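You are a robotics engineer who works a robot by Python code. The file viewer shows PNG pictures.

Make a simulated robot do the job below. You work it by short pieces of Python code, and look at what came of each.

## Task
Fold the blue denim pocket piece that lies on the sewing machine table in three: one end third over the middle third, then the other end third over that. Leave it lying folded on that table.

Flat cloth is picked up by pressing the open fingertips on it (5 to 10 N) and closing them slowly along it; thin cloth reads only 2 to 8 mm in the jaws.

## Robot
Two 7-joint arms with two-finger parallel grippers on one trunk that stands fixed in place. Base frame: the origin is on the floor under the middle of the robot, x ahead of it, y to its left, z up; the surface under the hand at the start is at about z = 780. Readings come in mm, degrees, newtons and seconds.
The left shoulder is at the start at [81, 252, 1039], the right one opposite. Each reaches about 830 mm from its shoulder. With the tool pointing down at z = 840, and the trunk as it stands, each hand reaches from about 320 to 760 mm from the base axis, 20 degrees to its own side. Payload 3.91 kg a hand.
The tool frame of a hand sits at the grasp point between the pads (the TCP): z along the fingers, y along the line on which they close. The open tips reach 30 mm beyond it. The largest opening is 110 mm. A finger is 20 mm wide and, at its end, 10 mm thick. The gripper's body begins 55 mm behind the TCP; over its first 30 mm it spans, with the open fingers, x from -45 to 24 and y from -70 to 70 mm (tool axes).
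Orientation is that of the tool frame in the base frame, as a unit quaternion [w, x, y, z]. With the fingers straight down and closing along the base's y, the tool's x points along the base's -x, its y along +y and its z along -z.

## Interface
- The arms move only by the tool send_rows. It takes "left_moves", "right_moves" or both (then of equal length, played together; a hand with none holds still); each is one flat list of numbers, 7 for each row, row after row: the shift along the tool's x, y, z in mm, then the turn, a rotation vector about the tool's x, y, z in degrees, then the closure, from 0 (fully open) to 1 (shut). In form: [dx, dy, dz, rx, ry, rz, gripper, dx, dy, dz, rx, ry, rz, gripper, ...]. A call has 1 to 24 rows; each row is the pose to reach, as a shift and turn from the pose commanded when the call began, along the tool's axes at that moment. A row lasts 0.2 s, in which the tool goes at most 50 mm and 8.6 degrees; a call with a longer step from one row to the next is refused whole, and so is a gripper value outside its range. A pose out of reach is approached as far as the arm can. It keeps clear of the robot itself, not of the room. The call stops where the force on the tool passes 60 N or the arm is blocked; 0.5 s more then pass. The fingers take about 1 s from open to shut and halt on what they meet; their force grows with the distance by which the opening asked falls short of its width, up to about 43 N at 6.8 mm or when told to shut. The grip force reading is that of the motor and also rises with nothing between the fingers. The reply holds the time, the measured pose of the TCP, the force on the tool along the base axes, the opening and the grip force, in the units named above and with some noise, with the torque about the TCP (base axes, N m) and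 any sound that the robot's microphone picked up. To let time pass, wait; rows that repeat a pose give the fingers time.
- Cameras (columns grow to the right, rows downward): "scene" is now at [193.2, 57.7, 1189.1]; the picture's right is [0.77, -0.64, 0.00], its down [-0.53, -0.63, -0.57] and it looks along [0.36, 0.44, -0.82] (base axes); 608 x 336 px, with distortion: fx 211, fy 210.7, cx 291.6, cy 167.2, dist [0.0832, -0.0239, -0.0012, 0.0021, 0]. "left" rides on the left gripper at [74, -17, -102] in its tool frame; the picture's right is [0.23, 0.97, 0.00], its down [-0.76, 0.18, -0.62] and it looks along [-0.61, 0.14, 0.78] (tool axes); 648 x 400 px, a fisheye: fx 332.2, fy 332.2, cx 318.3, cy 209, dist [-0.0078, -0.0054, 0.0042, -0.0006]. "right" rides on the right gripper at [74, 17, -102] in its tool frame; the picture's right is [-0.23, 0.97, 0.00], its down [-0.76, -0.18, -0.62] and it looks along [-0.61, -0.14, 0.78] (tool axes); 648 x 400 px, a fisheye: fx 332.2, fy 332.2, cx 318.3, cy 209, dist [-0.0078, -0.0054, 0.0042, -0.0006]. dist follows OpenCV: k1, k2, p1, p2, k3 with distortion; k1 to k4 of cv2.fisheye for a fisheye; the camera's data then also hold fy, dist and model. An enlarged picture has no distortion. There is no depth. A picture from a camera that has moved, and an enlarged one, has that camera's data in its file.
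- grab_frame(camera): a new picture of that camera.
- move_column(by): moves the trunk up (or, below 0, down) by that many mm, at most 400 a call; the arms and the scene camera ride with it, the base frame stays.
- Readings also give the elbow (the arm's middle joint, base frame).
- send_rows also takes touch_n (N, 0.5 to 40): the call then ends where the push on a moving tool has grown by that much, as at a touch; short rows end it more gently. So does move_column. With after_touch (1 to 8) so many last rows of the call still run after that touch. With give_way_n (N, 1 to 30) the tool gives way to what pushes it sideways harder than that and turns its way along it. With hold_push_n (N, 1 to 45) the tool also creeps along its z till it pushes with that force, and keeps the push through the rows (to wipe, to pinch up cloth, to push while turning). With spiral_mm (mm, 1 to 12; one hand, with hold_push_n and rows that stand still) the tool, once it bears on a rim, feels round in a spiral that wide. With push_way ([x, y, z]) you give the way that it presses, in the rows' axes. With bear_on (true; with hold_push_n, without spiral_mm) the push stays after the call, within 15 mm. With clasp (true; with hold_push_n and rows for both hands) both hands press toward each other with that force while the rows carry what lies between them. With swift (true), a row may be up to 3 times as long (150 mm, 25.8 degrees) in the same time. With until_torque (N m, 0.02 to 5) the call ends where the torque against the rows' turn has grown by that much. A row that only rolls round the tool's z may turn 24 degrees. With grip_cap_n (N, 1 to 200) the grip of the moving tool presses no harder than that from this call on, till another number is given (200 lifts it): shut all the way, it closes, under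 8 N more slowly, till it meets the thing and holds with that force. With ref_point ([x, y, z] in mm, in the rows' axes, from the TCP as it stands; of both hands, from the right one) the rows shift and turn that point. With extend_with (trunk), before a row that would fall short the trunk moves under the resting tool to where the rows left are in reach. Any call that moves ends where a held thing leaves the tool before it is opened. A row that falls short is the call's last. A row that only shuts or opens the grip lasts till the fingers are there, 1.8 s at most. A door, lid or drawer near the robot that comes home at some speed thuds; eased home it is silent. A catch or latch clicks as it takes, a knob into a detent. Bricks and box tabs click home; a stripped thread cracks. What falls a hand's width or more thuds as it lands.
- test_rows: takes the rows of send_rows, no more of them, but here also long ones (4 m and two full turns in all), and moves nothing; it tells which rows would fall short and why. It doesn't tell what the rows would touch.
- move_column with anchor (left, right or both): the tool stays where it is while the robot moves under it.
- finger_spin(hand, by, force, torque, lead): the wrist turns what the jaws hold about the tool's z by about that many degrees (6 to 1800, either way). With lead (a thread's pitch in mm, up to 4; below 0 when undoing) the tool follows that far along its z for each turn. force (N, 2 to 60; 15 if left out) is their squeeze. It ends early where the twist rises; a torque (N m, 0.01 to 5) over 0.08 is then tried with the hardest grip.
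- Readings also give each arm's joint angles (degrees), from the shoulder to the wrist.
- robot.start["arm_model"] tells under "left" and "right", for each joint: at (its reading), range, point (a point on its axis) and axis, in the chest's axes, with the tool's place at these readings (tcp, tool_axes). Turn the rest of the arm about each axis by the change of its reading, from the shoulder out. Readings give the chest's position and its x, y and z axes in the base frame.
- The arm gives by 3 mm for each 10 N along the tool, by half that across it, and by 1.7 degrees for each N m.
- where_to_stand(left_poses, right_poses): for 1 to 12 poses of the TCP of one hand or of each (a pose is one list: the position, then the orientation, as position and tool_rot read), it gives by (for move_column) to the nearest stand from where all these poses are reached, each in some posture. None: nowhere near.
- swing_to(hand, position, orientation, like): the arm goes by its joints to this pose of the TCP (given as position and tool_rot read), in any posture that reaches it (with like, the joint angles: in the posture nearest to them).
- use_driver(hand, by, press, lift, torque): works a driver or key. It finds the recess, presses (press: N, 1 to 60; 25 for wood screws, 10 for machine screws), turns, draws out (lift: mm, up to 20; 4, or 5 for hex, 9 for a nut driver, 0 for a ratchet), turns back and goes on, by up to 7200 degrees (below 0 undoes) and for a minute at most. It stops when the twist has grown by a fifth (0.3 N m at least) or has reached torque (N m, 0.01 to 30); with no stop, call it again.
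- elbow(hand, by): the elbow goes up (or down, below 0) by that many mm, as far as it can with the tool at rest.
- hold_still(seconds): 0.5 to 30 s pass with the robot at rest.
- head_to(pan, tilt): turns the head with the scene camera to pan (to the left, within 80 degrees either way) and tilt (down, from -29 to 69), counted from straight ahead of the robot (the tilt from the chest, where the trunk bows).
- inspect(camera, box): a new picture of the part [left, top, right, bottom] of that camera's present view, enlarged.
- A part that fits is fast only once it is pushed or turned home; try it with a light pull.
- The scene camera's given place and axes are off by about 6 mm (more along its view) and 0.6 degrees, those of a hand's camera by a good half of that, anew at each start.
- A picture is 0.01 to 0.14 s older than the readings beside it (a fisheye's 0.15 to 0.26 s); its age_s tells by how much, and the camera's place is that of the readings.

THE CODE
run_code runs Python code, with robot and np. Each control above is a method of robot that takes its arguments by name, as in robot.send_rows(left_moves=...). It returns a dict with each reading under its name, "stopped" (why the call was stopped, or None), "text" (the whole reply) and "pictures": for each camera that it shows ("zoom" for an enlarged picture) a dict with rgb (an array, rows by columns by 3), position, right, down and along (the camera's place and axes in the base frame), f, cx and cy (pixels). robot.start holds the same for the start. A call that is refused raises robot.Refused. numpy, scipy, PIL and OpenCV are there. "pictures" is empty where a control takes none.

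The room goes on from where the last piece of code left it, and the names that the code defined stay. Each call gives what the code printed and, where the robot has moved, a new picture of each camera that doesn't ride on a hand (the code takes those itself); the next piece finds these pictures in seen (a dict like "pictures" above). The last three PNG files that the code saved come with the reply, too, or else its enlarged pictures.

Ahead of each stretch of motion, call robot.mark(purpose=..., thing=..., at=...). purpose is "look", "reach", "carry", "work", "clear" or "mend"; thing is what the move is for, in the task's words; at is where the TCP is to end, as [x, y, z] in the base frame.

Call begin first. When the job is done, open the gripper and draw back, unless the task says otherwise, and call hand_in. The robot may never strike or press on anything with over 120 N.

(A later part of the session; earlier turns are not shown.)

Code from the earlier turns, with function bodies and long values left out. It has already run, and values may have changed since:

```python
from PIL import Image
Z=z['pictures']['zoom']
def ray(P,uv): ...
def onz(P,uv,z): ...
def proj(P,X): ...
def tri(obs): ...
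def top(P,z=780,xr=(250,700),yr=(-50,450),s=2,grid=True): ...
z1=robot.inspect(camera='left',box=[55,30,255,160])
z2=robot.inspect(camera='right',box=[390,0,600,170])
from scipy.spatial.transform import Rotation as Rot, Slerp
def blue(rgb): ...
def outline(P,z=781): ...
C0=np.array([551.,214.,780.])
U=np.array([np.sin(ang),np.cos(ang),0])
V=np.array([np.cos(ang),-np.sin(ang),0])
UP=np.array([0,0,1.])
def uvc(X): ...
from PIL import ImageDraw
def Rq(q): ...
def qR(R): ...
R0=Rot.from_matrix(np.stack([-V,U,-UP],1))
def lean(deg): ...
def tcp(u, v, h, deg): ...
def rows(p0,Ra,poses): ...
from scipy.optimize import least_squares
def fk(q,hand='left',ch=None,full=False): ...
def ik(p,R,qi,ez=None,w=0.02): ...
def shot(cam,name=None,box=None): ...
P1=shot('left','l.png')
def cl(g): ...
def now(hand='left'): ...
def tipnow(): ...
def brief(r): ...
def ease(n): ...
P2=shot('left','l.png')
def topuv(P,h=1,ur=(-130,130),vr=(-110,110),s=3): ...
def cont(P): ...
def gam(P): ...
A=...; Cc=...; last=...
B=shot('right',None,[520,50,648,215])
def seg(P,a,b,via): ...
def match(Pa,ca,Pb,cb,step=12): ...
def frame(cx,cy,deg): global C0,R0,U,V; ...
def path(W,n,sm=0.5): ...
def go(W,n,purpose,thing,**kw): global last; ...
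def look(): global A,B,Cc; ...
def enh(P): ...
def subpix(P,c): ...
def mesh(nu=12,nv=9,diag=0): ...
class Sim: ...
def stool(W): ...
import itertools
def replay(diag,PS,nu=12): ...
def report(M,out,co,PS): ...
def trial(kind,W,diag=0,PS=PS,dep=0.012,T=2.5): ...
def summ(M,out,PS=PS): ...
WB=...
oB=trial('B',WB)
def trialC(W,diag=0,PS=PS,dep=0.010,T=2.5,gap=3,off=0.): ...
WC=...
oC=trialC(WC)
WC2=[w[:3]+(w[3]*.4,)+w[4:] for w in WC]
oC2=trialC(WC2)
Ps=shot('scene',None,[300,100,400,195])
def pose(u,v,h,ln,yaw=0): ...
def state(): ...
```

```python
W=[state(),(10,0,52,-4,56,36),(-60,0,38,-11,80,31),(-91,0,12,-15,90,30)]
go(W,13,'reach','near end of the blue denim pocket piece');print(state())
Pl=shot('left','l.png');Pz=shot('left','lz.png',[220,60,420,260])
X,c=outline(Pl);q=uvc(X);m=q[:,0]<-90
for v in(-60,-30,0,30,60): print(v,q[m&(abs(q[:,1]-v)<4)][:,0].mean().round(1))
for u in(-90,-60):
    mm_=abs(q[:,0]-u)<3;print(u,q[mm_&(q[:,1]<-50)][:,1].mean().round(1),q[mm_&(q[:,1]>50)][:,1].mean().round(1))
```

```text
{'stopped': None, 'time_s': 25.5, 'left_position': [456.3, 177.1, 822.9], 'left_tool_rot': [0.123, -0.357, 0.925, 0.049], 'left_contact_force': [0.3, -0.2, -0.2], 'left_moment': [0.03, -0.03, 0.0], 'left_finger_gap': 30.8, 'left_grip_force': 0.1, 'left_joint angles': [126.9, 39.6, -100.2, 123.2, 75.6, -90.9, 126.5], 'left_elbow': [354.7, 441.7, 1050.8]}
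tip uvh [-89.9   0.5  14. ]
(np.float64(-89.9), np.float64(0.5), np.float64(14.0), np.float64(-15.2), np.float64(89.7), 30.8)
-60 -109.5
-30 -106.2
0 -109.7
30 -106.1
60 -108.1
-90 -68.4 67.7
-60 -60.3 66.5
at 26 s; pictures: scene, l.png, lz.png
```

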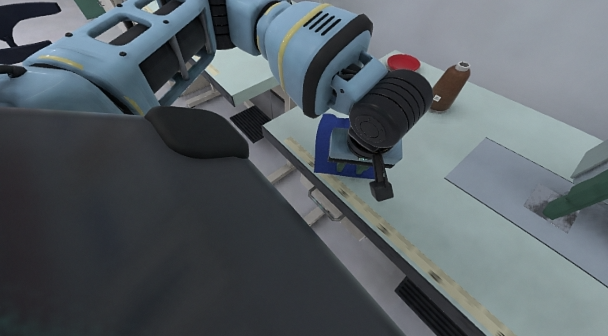

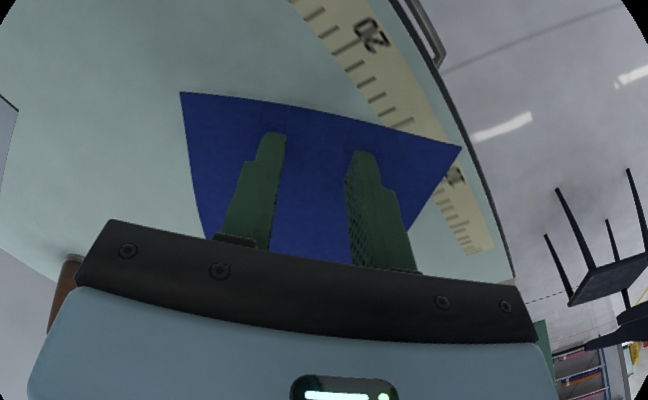

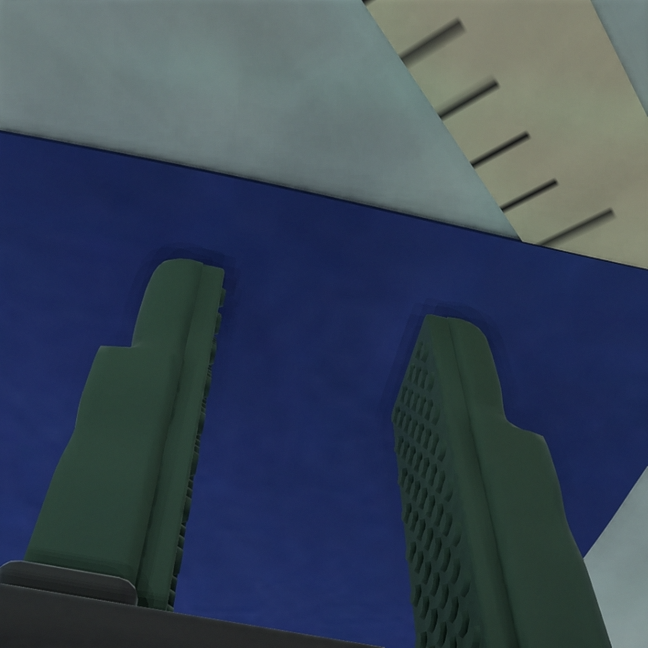

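```python
for z in(780,781.5,783):
    print(uvc(onz(Pl,[(180,92),(461,146)],z)).round(1).tolist(),uvc(onz(Pz,[(2,131),(324,194),(645,268)],z)).round(1).tolist())
p,R=now();M=R.as_matrix()
print(uvc(onz(Pz,[(426,315),(393,420),(226,268)],792.2)).round(1), [uvc(p+M@np.array([7.5,sy*15.4,30])).round(1) for sy in(1,-1)])
print(uvc(onz(Ps,[(181,251),(415,277)],781.5)).round(1))
```

```text
[[-106.9, 69.2, 0.0], [-109.8, -67.5, 0.0]] [[-108.0, 50.9, 0.0], [-109.3, 4.2, 0.0], [-108.8, -47.2, 0.0]]
[[-108.0, 68.5, 1.5], [-110.9, -66.4, 1.5]] [[-109.1, 50.4, 1.5], [-110.4, 4.4, 1.5], [-109.9, -46.4, 1.5]]
[[-109.1, 67.9, 3.0], [-112.0, -65.4, 3.0]] [[-110.2, 50.0, 3.0], [-111.5, 4.6, 3.0], [-111.0, -45.5, 3.0]]
[[-101.2  -13.9   12.2]
 [ -76.9  -15.8   12.2]
 [-102.3   16.5   12.2]] [array([-97.1, -14.9,  12. ]), array([-97.2,  15.9,  11.9])]
[[-100.7  -74.     1.5]
 [-100.5   75.7    1.5]]
at 26 s; pictures: none, as the robot has not moved
```

```python
print(onz(Pz,[(461,21),(496,83),(527,134),(556,182),(612,212)],780.3).round(1))
Pl2=shot('left');print(Pl['age_s'],Pl2['age_s'],Pl['position'],Pl2['position'],Pl['along'])
print(np.abs(Pl['rgb'].astype(int)-Pl2['rgb']).mean())
Pq=shot('left','a.png',[150,20,480,200])
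Pw=shot('scene','b.png',[305,140,405,205])
print(last['text'])
```

```text
[[421.1 154.6 780.3]
 [421.2 164.4 780.3]
 [421.  173.5 780.3]
 [420.9 182.7 780.3]
 [416.2 191.9 780.3]]
0.223 0.223 [394.9  97.5 900. ] [394.9  97.5 900. ] [ 0.4864  0.6378 -0.5973]
14.92304012345679
time_s: 25.5
left_position: [456.3, 177.1, 822.9]
left_tool_rot: [0.123, -0.357, 0.925, 0.049]
left_contact_force: [0.3, -0.2, -0.2]
left_moment: [0.03, -0.03, 0.0]
left_finger_gap: 30.8
left_grip_force: 0.1
left_joint angles: [126.9, 39.6, -100.2, 123.2, 75.6, -90.9, 126.5]
left_elbow: [354.7, 441.7, 1050.8]
right_position: [468.0, -101.4, 989.7]
right_tool_rot: [0.0, -0.001, 1.0, 0.0]
right_contact_force: [0.3, 0.4, -0.3]
right_moment: [-0.01, 0.0, 0.01]
right_finger_gap: 109.9
right_grip_force: 0.0
right_joint angles: [138.6, 29.6, -83.9, 104.9, -73.7, 99.4, -102.6]
right_elbow: [375.0, -391.8, 1124.0]
left joints allow a turn about the tool's z of: [300.0, -50.0]
trunk travel left (down, up): [-300.0, 214.0]
chest position: [64.1, -0.2, 1051.4]
chest axes: [[0.8332, 0.0001, -0.5529], [-0.0001, 1.0, 0.0], [0.5529, 0.0, 0.8332]]
head pan, tilt: [50.2, 55.4]
at 26 s; pictures: a.png, b.png
```

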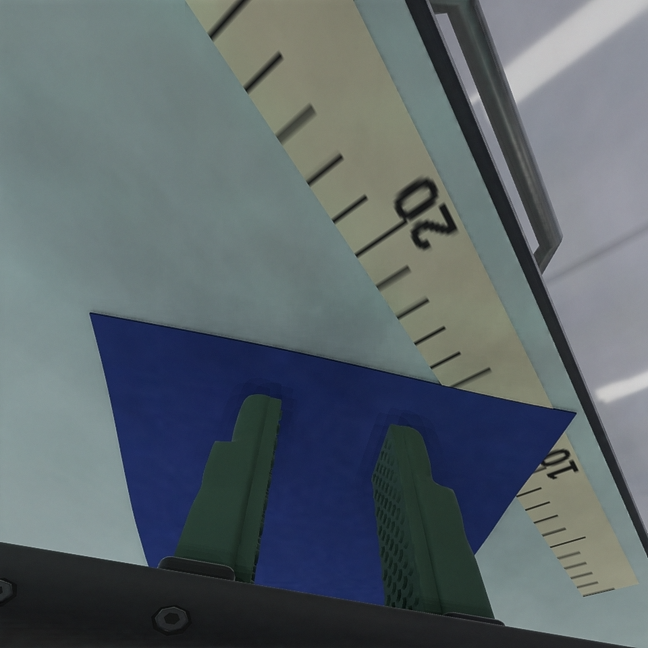

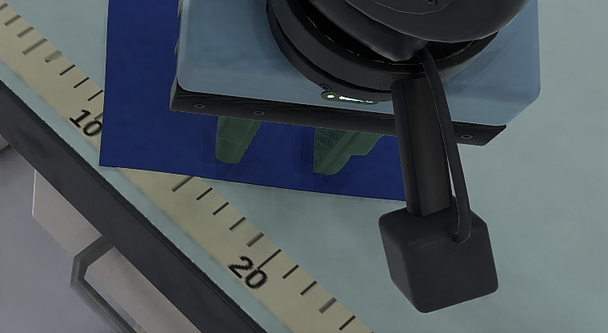

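```python
def adj(P,d):
    Q=dict(P);M=np.stack([P['right'],P['down'],P['along']],1);Q['position']=P['position']+M@d[:3];M2=M@Rot.from_rotvec(np.radians(d[3:6])).as_matrix()
    Q['right'],Q['down'],Q['along']=M2.T;return Q
ob=[('s',Z,0,(168,104.5)),('s',Z,1,(317.5,68)),('s',Z,2,(452,235)),('s',Z,3,(276,290)),
('l',z1['pictures']['zoom'],0,(598,457)),('l',z1['pictures']['zoom'],1,(497,642)),('l',z1['pictures']['zoom'],2,(130,479)),('l',z1['pictures']['zoom'],3,(150.5,198)),
('r',z2['pictures']['zoom'],0,(498,289)),('r',z2['pictures']['zoom'],1,(308,552)),('r',z2['pictures']['zoom'],2,(20.5,517)),('r',z2['pictures']['zoom'],3,(114,224)),
('l',P1,1,(321,162)),('l',P1,2,(121.5,125)),('l',P2,0,(403,8)),('l',P2,1,(318,255.5)),('l',P2,2,(46,199)),
('s',Ps,4,(181,251)),('s',Ps,5,(415,277)),('l',Pq,4,(577,412)),('l',Pq,5,(90,313)),('s',Pw,4,(99,165))]
X0=np.array([[517,333],[655,280],[586,94],[446,149],[404,231],[505,121.]])
def res(v):
    D={'s':v[0:6],'l':v[6:12],'r':v[12:18]};X=np.c_[v[18:30].reshape(6,2),np.full(6,v[30])];e=[]
    for cam,P,i,uv in ob:
        Q=adj(P,D[cam]);e+=list(np.cross(X[i]-Q['position'],ray(Q,uv)[0])/0.7)
    e+=list(v[0:6]/[5,5,8,.6,.6,.6])+list(v[6:12]/[3,3,5,.35,.35,.35])+list(v[12:18]/[3,3,5,.35,.35,.35])+[(v[30]-781)/0.7]
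    return e
r=least_squares(res,np.r_[np.zeros(18),X0.ravel(),781]);v=r.x
print(v[:18].reshape(3,6).round(2),v[18:30].reshape(6,2).round(1),v[30],np.sqrt(np.mean(r.fun**2)))
CAL={'scene':v[0:6],'left':v[6:12],'right':v[12:18]}
Q=adj(Pz,CAL['left']);print(uvc(onz(Q,[(2,131),(324,194),(645,268)],781.2)).round(1),uvc(np.c_[v[26:30].reshape(2,2),[781,781]]))
print(onz(Q,[(461,21),(496,83),(527,134),(556,182)],780.3).round(1))
p,R=now();M=R.as_matrix();print([proj(Q,p+M@np.array([sx,sy*15.4,30])).round(0) for sy in(1,-1) for sx in(7.5,-7.5)])
```

```text
[[ 3.06  6.22  3.72  0.17  0.15 -0.23]
 [-5.81  6.02 -6.16  0.73  0.5   0.1 ]
 [-4.74 -1.17 -3.08  0.   -0.34  0.01]] [[515.4 328.5]
 [655.4 275.2]
 [584.5  89.3]
 [445.3 142.4]
 [402.8 223.8]
 [503.8 116.2]] 780.6502377717688 0.8192846729284203
[[-105.1   57.1    1.2]
 [-106.7    8.1    1.2]
 [-106.3  -46.2    1.2]] [[-105.71872409  -69.95639935    1.        ]
 [-103.89489563   77.58628007    1.        ]]
[[424.5 153.6 780.3]
 [424.5 164.  780.3]
 [424.3 173.6 780.3]
 [424.1 183.4 780.3]]
[array([[447., 316.]]), array([[419., 394.]]), array([[258., 275.]]), array([[240., 358.]])]
at 26 s; pictures: none, as the robot has not moved
```

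```python
last=robot.hold_still(seconds=0.5);print(state())
Pq=shot('left','a.png',[150,20,480,200]);Pz=shot('left','lz.png',[220,60,420,260]);Pw=shot('scene','b.png',[305,140,405,205])
```

```text
(np.float64(-90.1), np.float64(0.4), np.float64(14.0), np.float64(-15.1), np.float64(89.6), 30.8)
at 26 s; pictures: scene, a.png, lz.png, b.png
```

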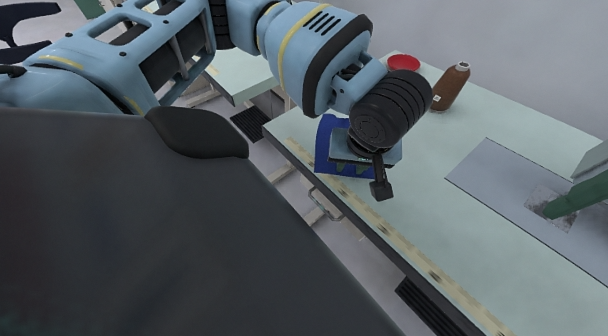

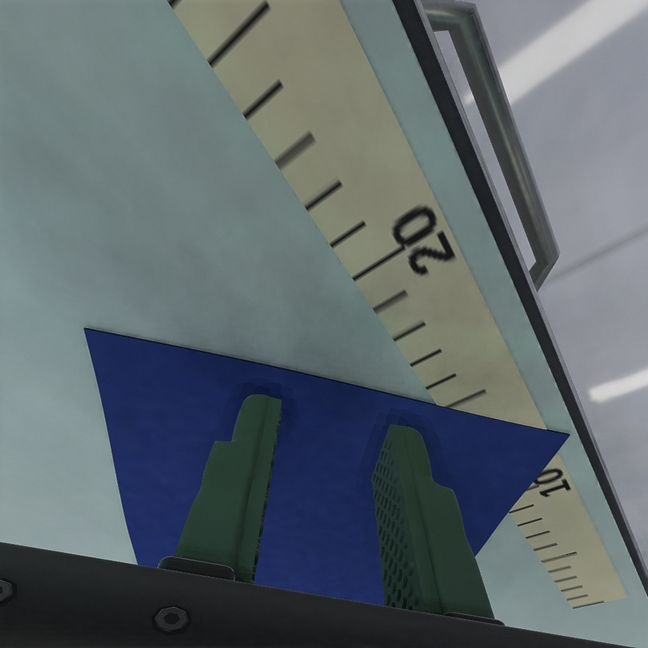

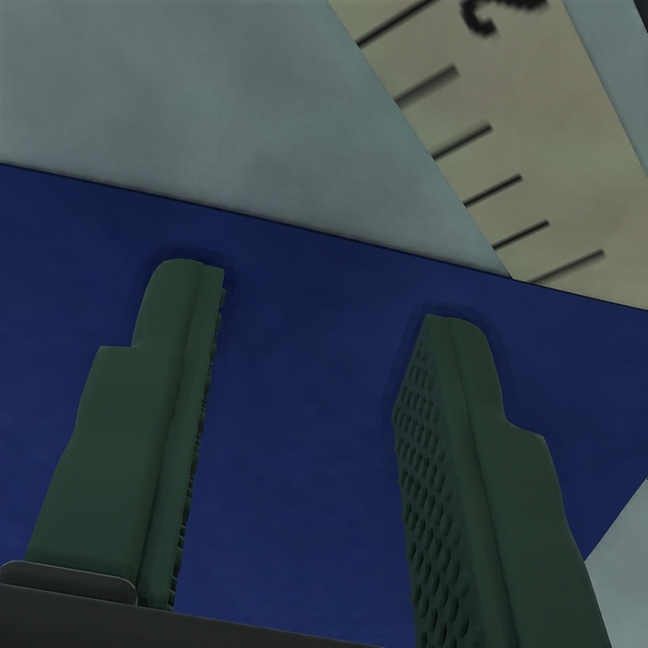

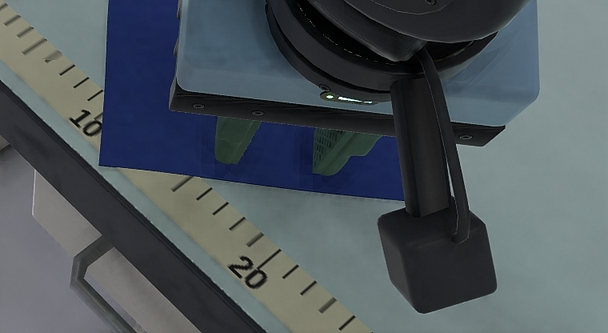

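```python
ob=[o for o in ob if not(o[0]=='l' and o[2] in(4,5)) and o[1] is not P2]+[('l',Pq,4,(569,434)),('l',Pq,5,(84,328))]
r=least_squares(res,np.r_[np.zeros(18),X0.ravel(),781]);v=r.x
print(v[:18].reshape(3,6).round(2),v[18:30].reshape(6,2).round(1),v[30],np.sqrt(np.mean(r.fun**2)))
CAL={'scene':v[0:6],'left':v[6:12],'right':v[12:18]}
for Q in(Pz,adj(Pz,CAL['left'])):
    print(uvc(onz(Q,[(2,163),(324,232),(645,309)],781.2)).round(1).tolist())
    p,R=now();M=R.as_matrix();print([proj(Q,p+M@np.array([sx,sy*15.4,30])).round(0) for sy in(1,-1) for sx in(7.5,-7.5)])
print(uvc(np.c_[v[26:30].reshape(2,2),[781,781]]),uvc(onz(Pq,[(569,434),(84,328)],781.2)))
```

```text
[[ 3.71  2.29  6.65  0.04  0.1  -0.08]
 [-4.19  0.49 -4.08 -0.05  0.38 -0.22]
 [-1.94 -0.92 -1.77  0.03 -0.33 -0.  ]] [[516.4 329.8]
 [655.7 276.6]
 [585.6  91.5]
 [446.7 145. ]
 [405.3 226.4]
 [504.8 118.2]] 780.967094828718 0.4571657971355328
[[-103.8, 50.5, 1.2], [-103.7, 2.6, 1.2], [-102.1, -50.8, 1.2]]
[array([[424., 335.]]), array([[397., 415.]]), array([[225., 294.]]), array([[209., 378.]])]
[[-103.1, 55.1, 1.2], [-103.4, 5.9, 1.2], [-102.1, -48.9, 1.2]]
[array([[442., 336.]]), array([[413., 413.]]), array([[249., 294.]]), array([[231., 376.]])]
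[[-102.08514531  -70.16745273    1.        ]
 [-101.79588433   76.80912491    1.        ]] [[-102.19289762  -70.97433828    1.2       ]
 [-103.14035616   70.80435598    1.2       ]]
at 26 s; pictures: none, as the robot has not moved
```

```python
def pinch(u,v,ln,yaw,g=30,h0=9,push=7):
    global last
    mv=rows(*now(),[(*pose(u,v,h,ln,yaw),cl(g)) for h in np.arange(h0,-5,-2.)])
    last=robot.send_rows(left_moves=mv,touch_n=3);brief(last)
    if not last['stopped']: return
    way=now()[1].inv().apply([0,0,-1.]);mv=[]
    for c in [cl(g)]*2+list(np.linspace(cl(g),1,11)[1:])+[1,1]: mv+=[0,0,0,0,0,0,float(c)]
    last=robot.send_rows(left_moves=mv,hold_push_n=push,push_way=[float(x) for x in way]);brief(last)
robot.mark(purpose='reach',thing='near end of the blue denim pocket piece',at=[float(x) for x in pose(-95,1.5,4,-15,90)[0]])
pinch(-95,1.5,-15,90)
def look(sb=[295,90,425,205],lb=[150,20,480,260]):
    global A,B,Cc
    A=shot('scene',None,sb);Cc=shot('left',None,lb);B=shot('right',None,[500,10,648,190])
    for P,n in((A,'a'),(Cc,'l'),(B,'b')):Image.fromarray(gam(P)).save(n+'.png')
look()
```

```text
{'stopped': "stopped in row 5 (left hand): the force on the tool changed by as much as was asked; the commanded pose now lies on the row's line, as far along as the tool got", 'time_s': 27.7, 'left_position': [452.1, 172.6, 812.2], 'left_tool_rot': [0.121, -0.362, 0.923, 0.049], 'left_contact_force': [0.1, -0.3, 1.2], 'left_moment': [-0.05, 0.0, 0.02], 'left_finger_gap': 30.8, 'left_grip_force': 0.4, 'left_joint angles': [125.6, 38.8, -100.6, 123.3, 74.4, -90.7, 128.1], 'left_elbow': [360.5, 437.6, 1045.3]}
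tip uvh [-96.2   0.9   3.2]
{'stopped': None, 'time_s': 32.6, 'left_position': [453.7, 172.6, 811.6], 'left_tool_rot': [0.121, -0.362, 0.923, 0.047], 'left_contact_force': [-1.3, 0.4, 7.1], 'left_mean force': [0.33, -0.23, 6.58], 'left_moment': [-0.03, -0.02, 0.02], 'left_finger_gap': 0.0, 'left_grip_force': 33.4, 'left_joint angles': [125.3, 39.0, -100.3, 123.1, 74.2, -90.6, 127.9], 'left_elbow': [356.6, 438.6, 1045.1]}
tip uvh [-95.    2.1   2.6]
at 33 s; pictures: scene, a.png, l.png, b.png
```

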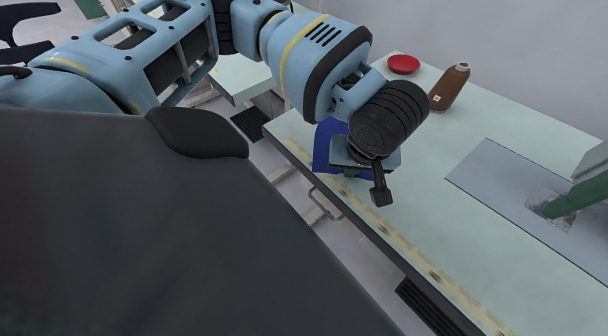

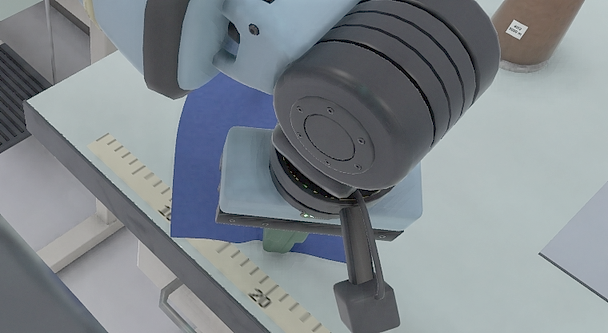

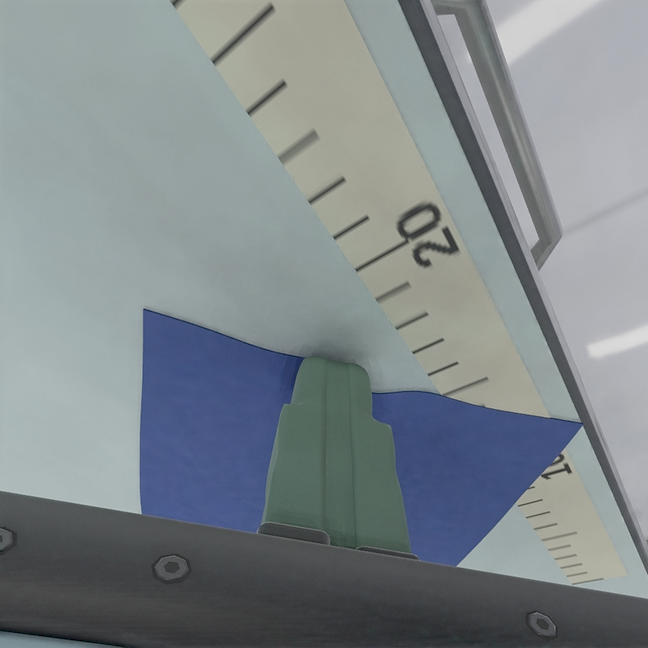

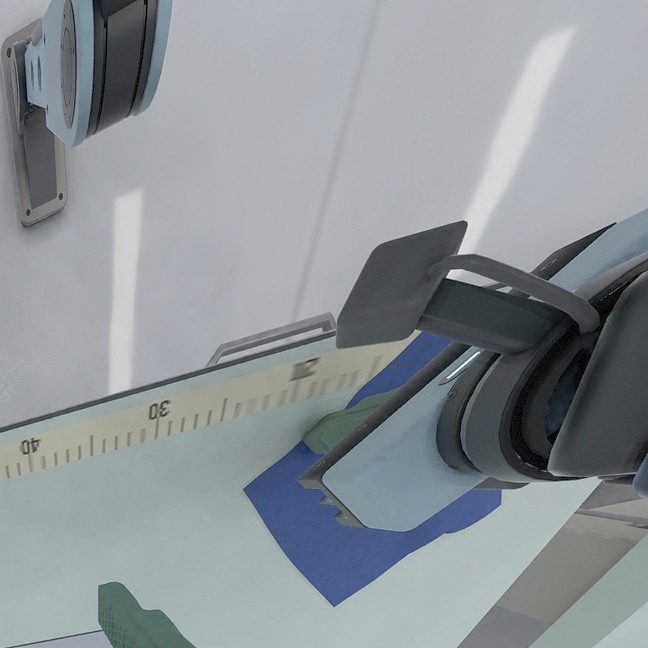

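```python
for cam,b,n in(('left',[260,100,380,200],'l'),('scene',[330,160,375,185],'a'),('right',[545,75,610,135],'b')):
    Image.fromarray(gam(shot(cam,None,b))).save(n+'.png')
print(uvc(onz(Cc,[(143,309),(300,356),(372,392),(420,391),(583,423)],781.2)).round(1))
```

```text
[[-107.7   56.1    1.2]
 [-103.4   13.9    1.2]
 [ -95.7   -9.1    1.2]
 [-100.1  -22.4    1.2]
 [-101.2  -74.4    1.2]]
at 33 s; pictures: l.png, a.png, b.png
```

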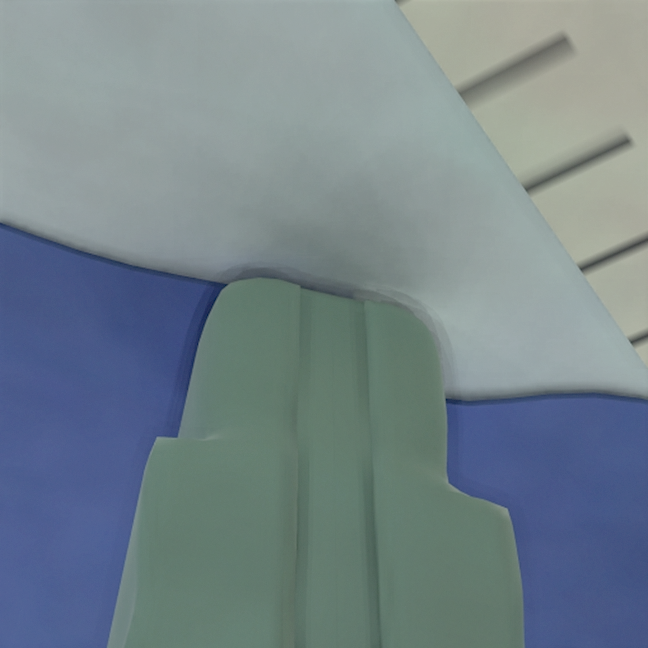

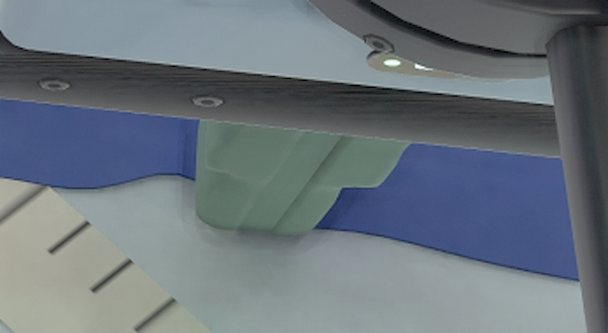

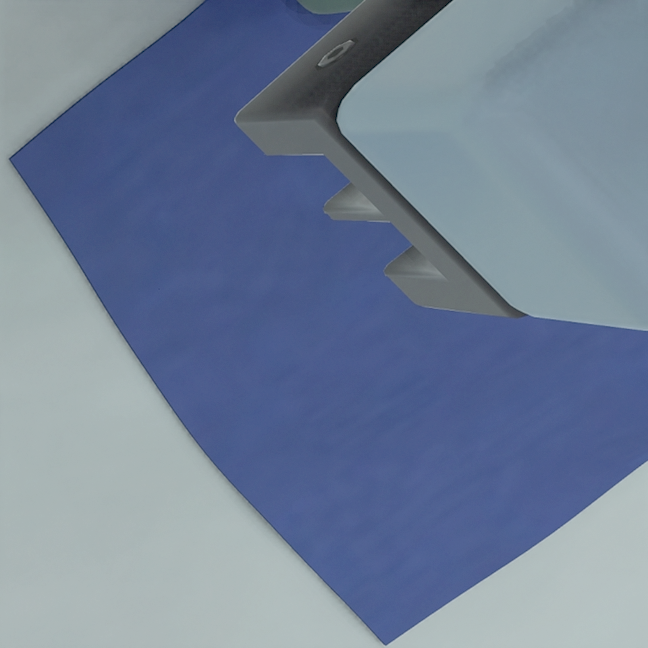

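```python
s0=state();W=[s0,(-94,1,9,-12,90,2),(-93,-1,14,-6,90,20),(-92,-3,12,0,90,32)]
def go(W,n,purpose,thing,sm=1.0,extra=0,**kw):
    global last
    ps=path(W,n,sm);mv=rows(*now(),ps+[ps[-1]]*extra);t=robot.test_rows(left_moves=mv)['text']
    if 'every row' not in t: print('NOT RUN',t);return False
    robot.mark(purpose=purpose,thing=thing,at=[float(x) for x in pose(*W[-1][:5])[0]])
    last=robot.send_rows(left_moves=mv,**kw);brief(last);return True
go(W,7,'mend','grip the near end of the denim pocket piece anew',extra=1);print(state());look()
```

```text
{'stopped': None, 'time_s': 34.9, 'left_position': [458.0, 183.2, 819.0], 'left_tool_rot': [0.0, -0.361, 0.933, 0.001], 'left_contact_force': [-0.7, 0.2, 0.4], 'left_moment': [0.0, -0.02, -0.03], 'left_finger_gap': 31.8, 'left_grip_force': 0.0, 'left_joint angles': [123.1, 44.9, -95.1, 117.2, 87.3, -85.4, 114.7], 'left_elbow': [334.7, 467.9, 1031.7]}
tip uvh [-92.4  -2.8   9. ]
(np.float64(-92.4), np.float64(-2.8), np.float64(9.0), np.float64(-0.0), np.float64(89.8), 31.8)
at 35 s; pictures: scene, a.png, l.png, b.png
```

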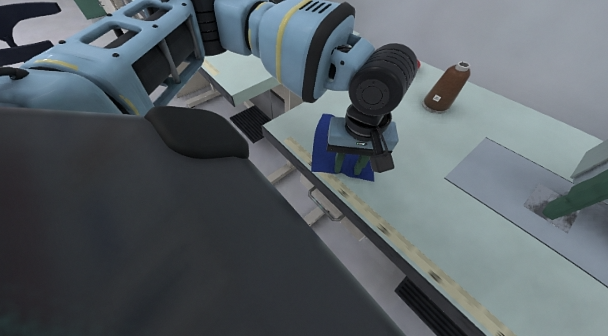

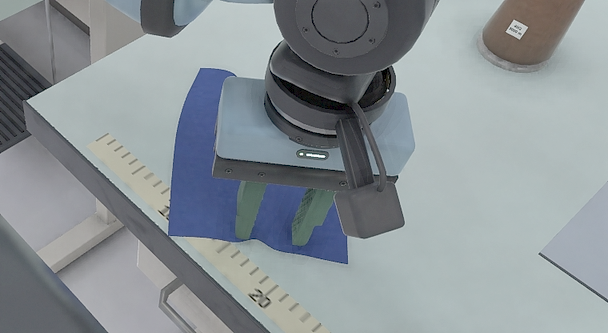

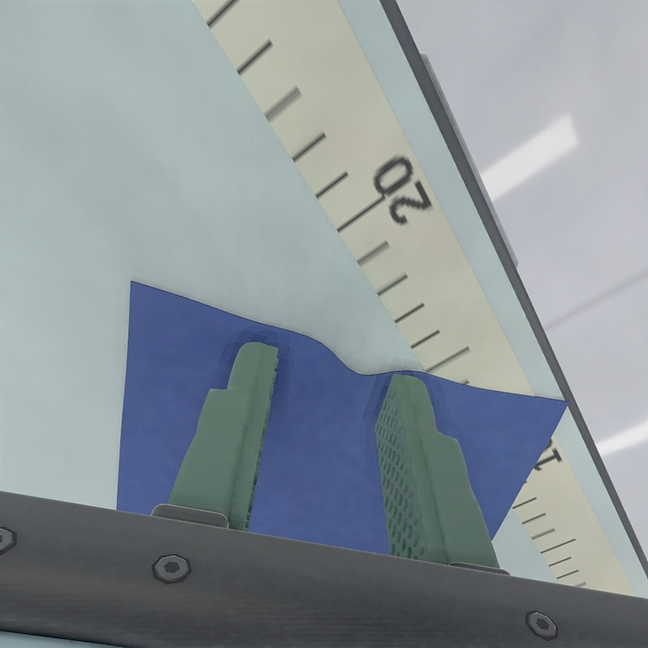

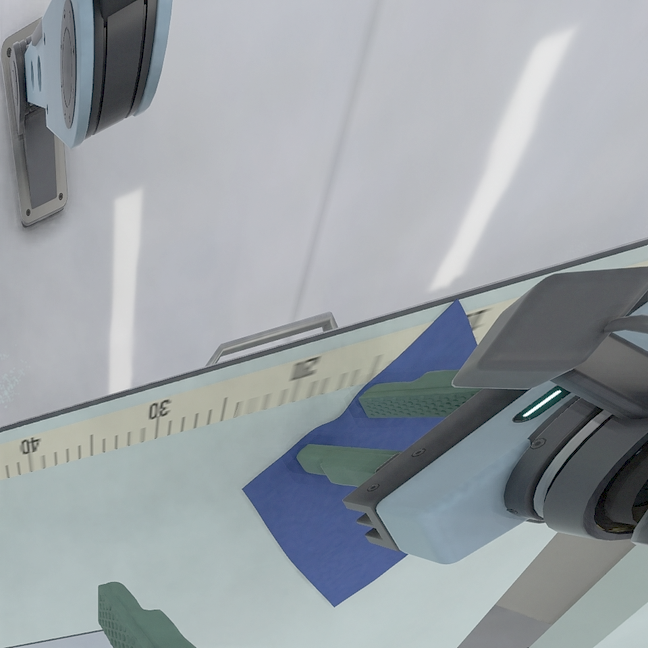

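```python
La=adj(shot('left',None,[240,90,400,210]),CAL['left']);Sa=adj(shot('scene',None,[308,155,380,195]),CAL['scene']);Ra_=adj(shot('right',None,[545,70,615,135]),CAL['right'])
for P,n in((La,'l'),(Sa,'a'),(Ra_,'b')):Image.fromarray(gam(P)).save(n+'.png')
Lc=adj(Cc,CAL['left']);Sc=adj(A,CAL['scene']);Rc=adj(B,CAL['right'])
X,e=tri([(Lc,(131,281)),(Sc,(348,264)),(Rc,(242,488))]);print(uvc(X),e)
X,e=tri([(Lc,(568,402)),(Sc,(168,235)),(Rc,(457,299))]);print(uvc(X),e)
X,e=tri([(Lc,(362,374)),(Sc,(256,240))]);print(uvc(X),e)
print(uvc(onz(Lc,[(230,313),(310,337),(340,358),(362,374),(400,371),(430,373),(480,388)],781.2)).round(1))
```

```text
[-106.23528158   62.51430872   -3.02283276] [0.4, 0.5, 0.5]
[-98.60636451 -76.20697608  -2.30938324] [0.9, 0.1, 0.9]
[-94.94564273  -7.89082147   0.34092452] [0.7, 0.7]
[[-1.048e+02  3.370e+01  1.200e+00]
 [-1.029e+02  1.000e+01  1.200e+00]
 [-9.840e+01 -1.000e-01  1.200e+00]
 [-9.470e+01 -8.000e+00  1.200e+00]
 [-9.830e+01 -1.910e+01  1.200e+00]
 [-9.980e+01 -2.830e+01  1.200e+00]
 [-9.840e+01 -4.540e+01  1.200e+00]]
at 35 s; pictures: l.png, a.png, b.png
```

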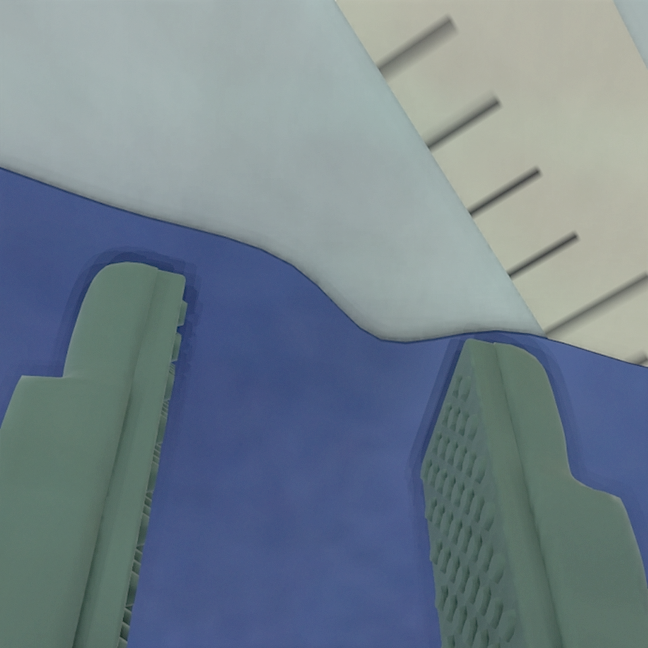

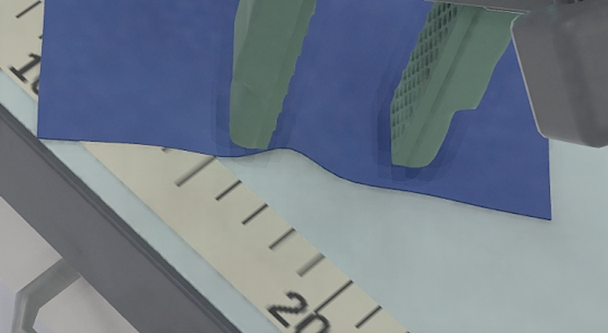

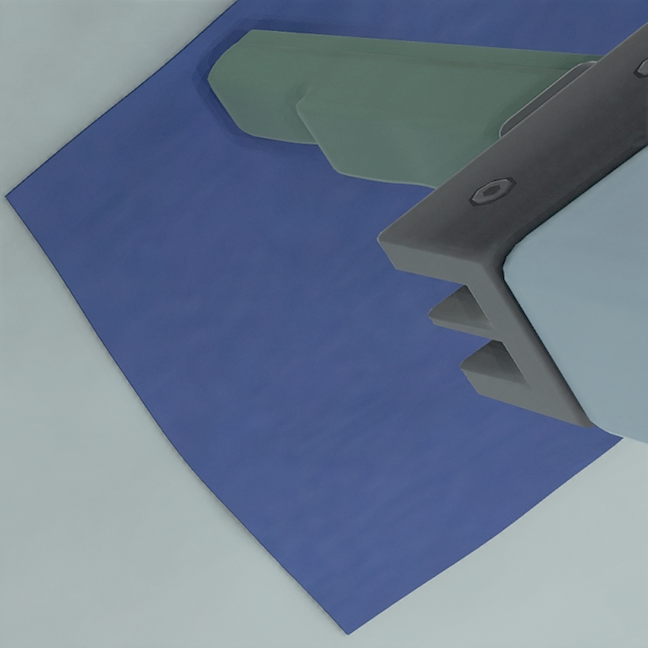

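```python
robot.mark(purpose='reach',thing='near end of the blue denim pocket piece',at=[float(x) for x in pose(-90.5,-7,1,0,88)[0]])
def pinch(u,v,ln,yaw,g=30,h0=7,push=7):
    global last
    mv=rows(*now(),[(*pose(u,v,h,ln,yaw),cl(g)) for h in np.arange(h0,-6,-2.)])
    last=robot.send_rows(left_moves=mv,touch_n=3);brief(last)
    if not last['stopped']: return
    mv=[]
    for c in [cl(g)]*2+list(np.linspace(cl(g),1,11)[1:])+[1]: mv+=[0,0,0,0,0,0,float(c)]
    last=robot.send_rows(left_moves=mv,hold_push_n=push);brief(last)
pinch(-90.5,-7,0,88,g=28,push=8);look()
```

```text
{'stopped': "stopped in row 6 (left hand): the force on the tool changed by as much as was asked; the commanded pose now lies on the row's line, as far along as the tool got", 'time_s': 36.5, 'left_position': [455.0, 188.1, 812.9], 'left_tool_rot': [0.0, -0.346, 0.938, 0.001], 'left_contact_force': [1.4, -0.4, 0.7], 'left_moment': [0.01, 0.01, 0.03], 'left_finger_gap': 27.9, 'left_grip_force': 0.0, 'left_joint angles': [122.3, 45.7, -95.4, 117.7, 86.3, -84.9, 112.7], 'left_elbow': [333.8, 468.2, 1029.7]}
tip uvh [-91.3  -8.5   2.9]
{'stopped': None, 'time_s': 41.3, 'left_position': [455.5, 188.3, 812.7], 'left_tool_rot': [0.0, -0.347, 0.938, -0.002], 'left_contact_force': [-0.4, -0.3, 8.6], 'left_mean force': [-0.03, 0.14, 7.85], 'left_moment': [0.07, -0.02, 0.03], 'left_finger_gap': 1.5, 'left_grip_force': 43.2, 'left_joint angles': [121.9, 45.9, -94.9, 117.6, 86.1, -84.9, 112.6], 'left_elbow': [333.9, 471.3, 1029.5]}
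tip uvh [-90.9  -8.1   2.7]
at 41 s; pictures: scene, a.png, l.png, b.png
```

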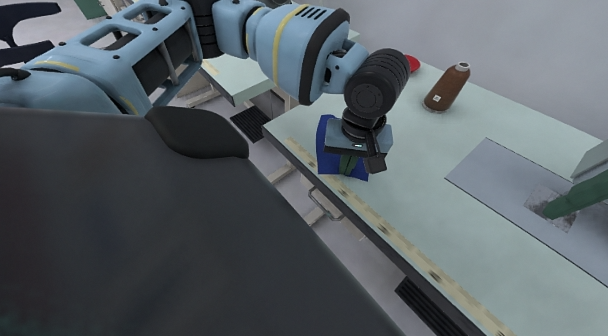

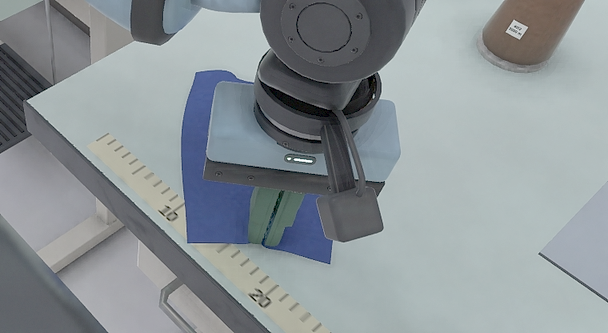

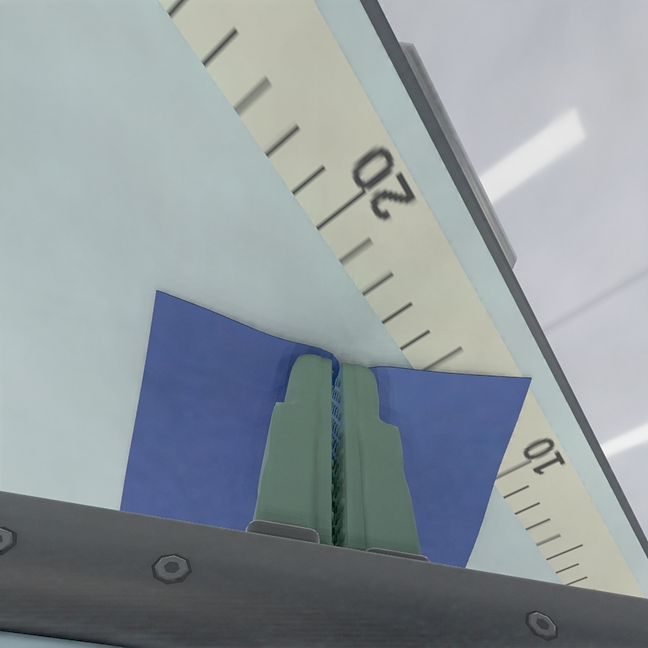

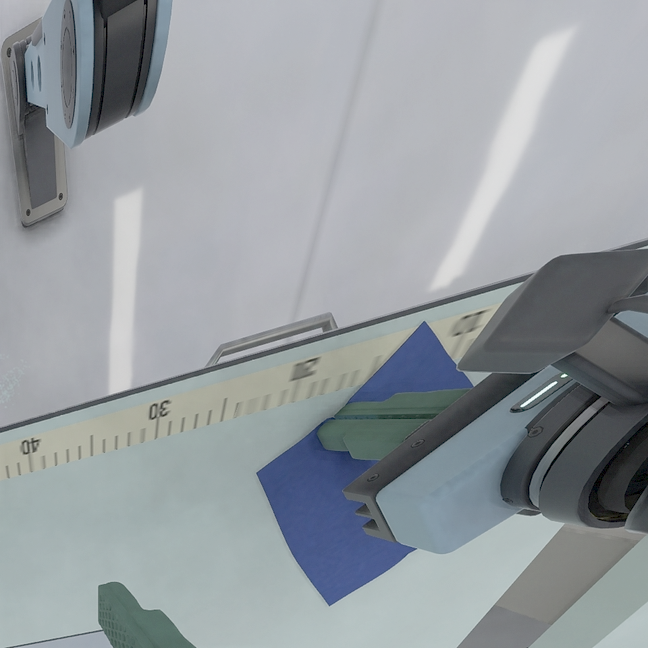

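```python
PS=np.array(list(itertools.product([15,22,30],[0.3,3,30],[0.4,0.8])))
def trialD(W,diag=0,PS=PS,T=2.5,gap=3,two=True):
    M=mesh(12,9,diag);s=Sim(M,*PS.T);x0=M['X'];out={};w0=list(W[0]);tl0=stool(W)(0)
    tg={4:np.array([0.097,0,0.017]),13:np.array([0.081,0,0.012])};loc={k:tl0[1].T@(p-tl0[0]) for k,p in tg.items()}
    s.run(0.6,stool([w0[:5]+[30],w0[:5]+[gap]]),lambda t,tl:[(k,x0[k]+(p-x0[k])*min(1,t*1.2)**.5) for k,p in tg.items()])
    out['pinch']=s.x.copy();ks=[4,13] if two else [4]
    h=lambda t,tl:[(k,tl[0]+tl[1]@loc[k]) for k in ks]
    f=stool(W);n=5
    for i in range(n): s.run(T/n,lambda t:f((i+t)/n),h);out[i]=s.x.copy()
    out['end']=s.x.copy();s.run(1.2);out['rel']=s.x.copy()
    return M,out
def draw(outs,ks,name):
    im=Image.new('RGB',(1500,260*len(ks)),'white');d=ImageDraw.Draw(im)
    for r,k in enumerate(ks):
        for c,n in enumerate([0,1,2,3,'end','rel']):
            x=outs[n][:,:,k].reshape(12,9,3)*1e3
            for j,col in((0,'red'),(8,'green'),(4,'blue')): d.line([(c*250+125-p[0],r*260+130-p[2]) for p in x[:,j]],col)
            for j in range(9): d.line([(c*250+125-p[0],r*260+195-p[1]*.6) for p in x[:,j]],'gray')
        d.text((5,r*260),str(PS[k]),'black')
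    im.save(name)
WC=[(88,0,1,0,90,3),(78,0,42,-10,90,3),(50,0,76,-26,90,3),(12,0,80,-42,90,3),(-8,0,55,-52,90,3),(-12,0,28,-52,90,3),(-10,0,8,-52,90,3)]
oD=trialD(WC);summ(*oD,PS=PS);draw(oD[1],[2,8,10,14],'a.png')
```

```text
[15.   0.3  0.4] end A [-8, -57, 0] D [26, 13, 0] far [-106, 0, 0] | rel A [-43, -73, 0] M [-48, 2, 0] D [26, 13, 0] far [-103, 0, 0] zmax 0
[15.   0.3  0.8] end A [-9, -57, 0] D [8, 3, 0] far [-101, 0, 0] | rel A [-14, -76, 0] M [-30, -7, 0] D [8, 5, 0] far [-101, 0, 0] zmax 16
[15.   3.   0.4] end A [21, -49, 0] D [23, -8, 0] far [-100, -1, 0] | rel A [31, -71, 0] M [9, -15, 0] D [9, -12, 0] far [-100, -1, 0] zmax 0
[15.   3.   0.8] end A [22, -49, 0] D [22, -5, 0] far [-102, 0, 0] | rel A [29, -73, 0] M [8, -16, 0] D [19, -8, 0] far [-101, 0, 0] zmax 14
[15.  30.   0.4] end A [12, -61, 12] D [-4, 16, 3] far [-91, -8, 0] | rel A [13, -64, 0] M [-1, 10, 0] D [0, 21, 0] far [-91, -7, 0] zmax 20
[15.  30.   0.8] end A [28, -45, 0] D [-14, 18, 0] far [-98, -3, 0] | rel A [30, -54, 0] M [6, 17, 0] D [-12, 20, 0] far [-98, -3, 0] zmax 36
[22.   0.3  0.4] end A [-16, -58, 14] D [-32, 73, 24] far [-102, 0, 0] | rel A [-44, -74, 0] M [-46, 1, 0] D [-47, 76, 0] far [-101, 0, 0] zmax 0
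[22.   0.3  0.8] end A [-17, -58, 10] D [-32, 73, 23] far [-101, 0, 0] | rel A [-45, -75, 0] M [-46, 0, 0] D [-46, 75, 0] far [-100, 0, 0] zmax 0
[22.   3.   0.4] end A [15, -59, 15] D [-12, 72, 5] far [-100, -1, 0] | rel A [-7, -73, 0] M [-10, 2, 0] D [-12, 77, 0] far [-101, -1, 0] zmax 0
[22.   3.   0.8] end A [15, -58, 16] D [-10, 71, 4] far [-101, 0, 0] | rel A [-8, -76, 0] M [-10, -1, 0] D [-10, 74, 0] far [-101, 0, 0] zmax 0
[22.  30.   0.4] end A [10, -61, 22] D [-17, 75, 21] far [-93, -8, 0] | rel A [10, -67, 0] M [-3, 7, 0] D [-15, 81, 0] far [-93, -8, 0] zmax 0
[22.  30.   0.8] end A [11, -62, 20] D [-16, 74, 17] far [-98, -3, 0] | rel A [-1, -70, 0] M [-7, 5, 0] D [-14, 80, 0] far [-98, -3, 0] zmax 0
[30.   0.3  0.4] end A [-5, -60, 16] D [-27, 74, 29] far [-106, 0, 0] | rel A [-44, -47, 0] M [-48, 28, 0] D [-49, 103, 0] far [-104, 0, 0] zmax 0
[30.   0.3  0.8] end A [-12, -56, 22] D [-28, 74, 29] far [-102, 0, 0] | rel A [-45, -65, 0] M [-47, 10, 0] D [-46, 85, 0] far [-102, 0, 0] zmax 0
[30.   3.   0.4] end A [-6, -62, 28] D [-36, 72, 31] far [-96, -9, 0] | rel A [-27, -76, 0] M [-40, -2, 0] D [-53, 72, 0] far [-94, -9, 0] zmax 0
[30.   3.   0.8] end A [-33, -74, 20] D [-30, 73, 32] far [-101, 0, 0] | rel A [-44, -72, 0] M [-46, 3, 0] D [-48, 78, 0] far [-100, 0, 0] zmax 0
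[30.  30.   0.4] end A [11, -62, 20] D [-34, 71, 38] far [-92, -12, 0] | rel A [-58, -81, 0] M [-74, -8, 0] D [-91, 65, 0] far [-92, -12, 0] zmax 0
[30.  30.   0.8] end A [8, -62, 26] D [-21, 74, 31] far [-100, -1, 0] | rel A [-78, -76, 0] M [-82, -1, 0] D [-85, 74, 0] far [-100, -1, 0] zmax 0
at 41 s; pictures: a.png
```

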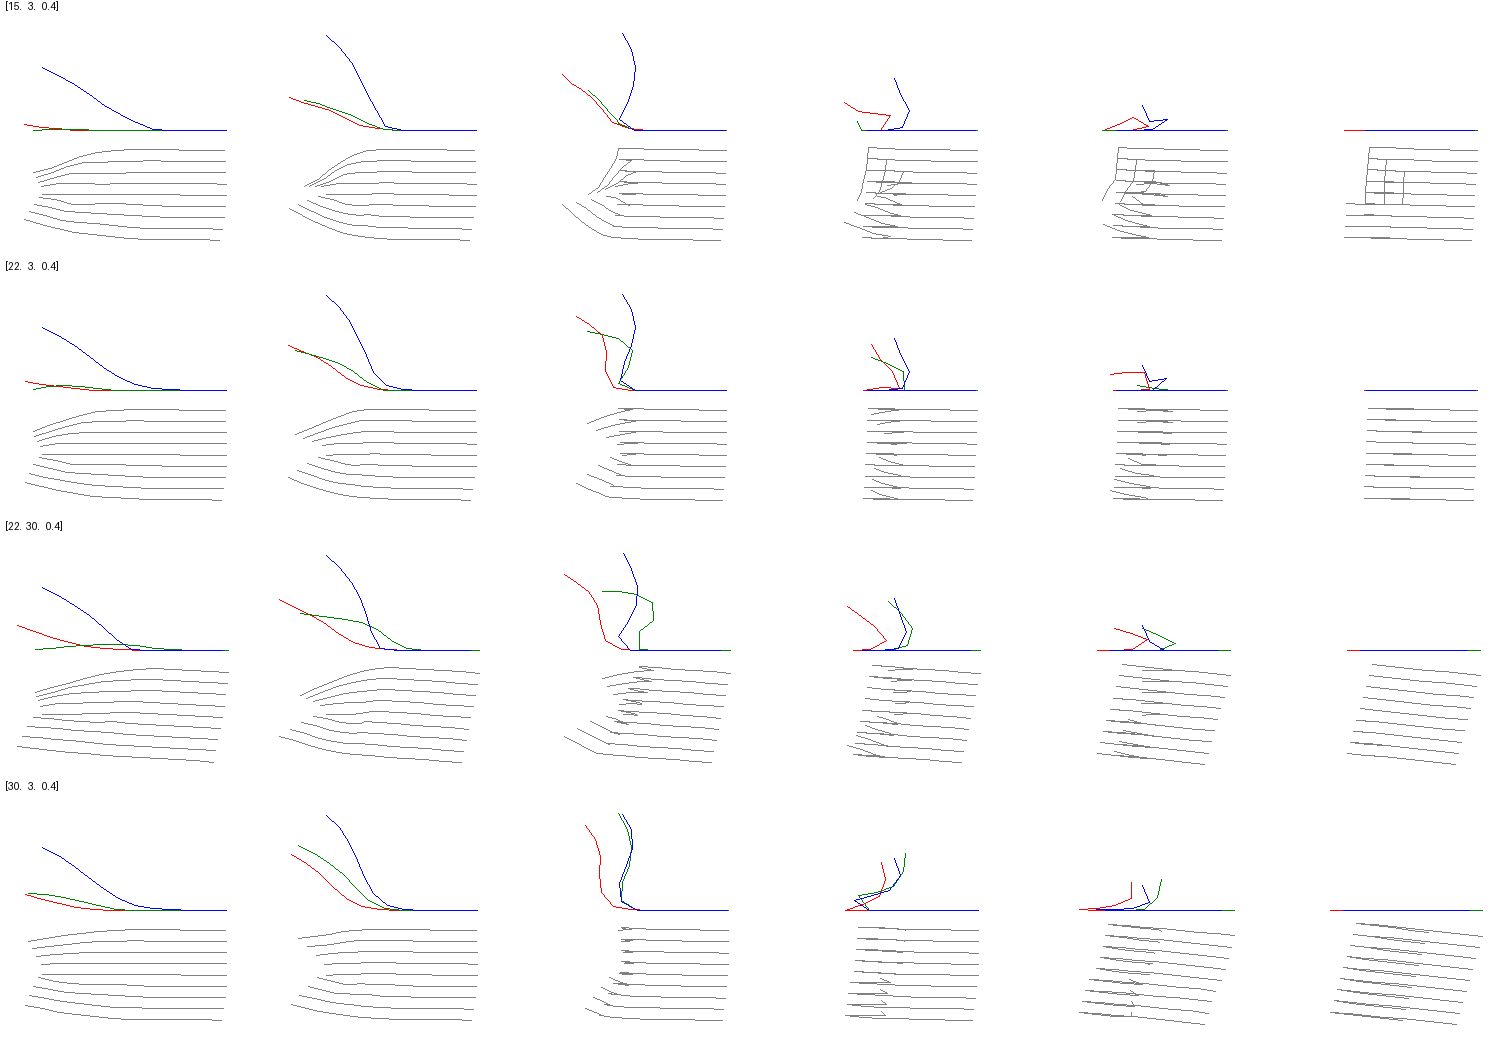

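```python
s0=state()[:5]+(0,)
W=[s0,(-83,-7.5,38,9,88,0),(-56,-6.5,68,25,88,0),(-18,-5,70,43,88,0)]
go(W,16,'work','fold the near end third of the denim pocket piece over the middle third',sm=0.8);print(state());look(lb=[60,0,580,300])
```

```text
{'stopped': None, 'time_s': 44.8, 'left_position': [527.3, 247.7, 868.0], 'left_tool_rot': [-0.336, -0.323, 0.874, -0.139], 'left_contact_force': [-0.2, -0.7, 1.1], 'left_moment': [0.01, 0.03, -0.01], 'left_finger_gap': 1.5, 'left_grip_force': 42.6, 'left_joint angles': [117.1, 43.7, -84.7, 73.4, 126.5, -101.7, 74.0], 'left_elbow': [339.7, 463.2, 1012.2]}
tip uvh [-18.1  -3.4  65.9]
(np.float64(-18.1), np.float64(-3.4), np.float64(65.9), np.float64(42.6), np.float64(88.0), 1.5)
at 45 s; pictures: scene, a.png, l.png, b.png
```

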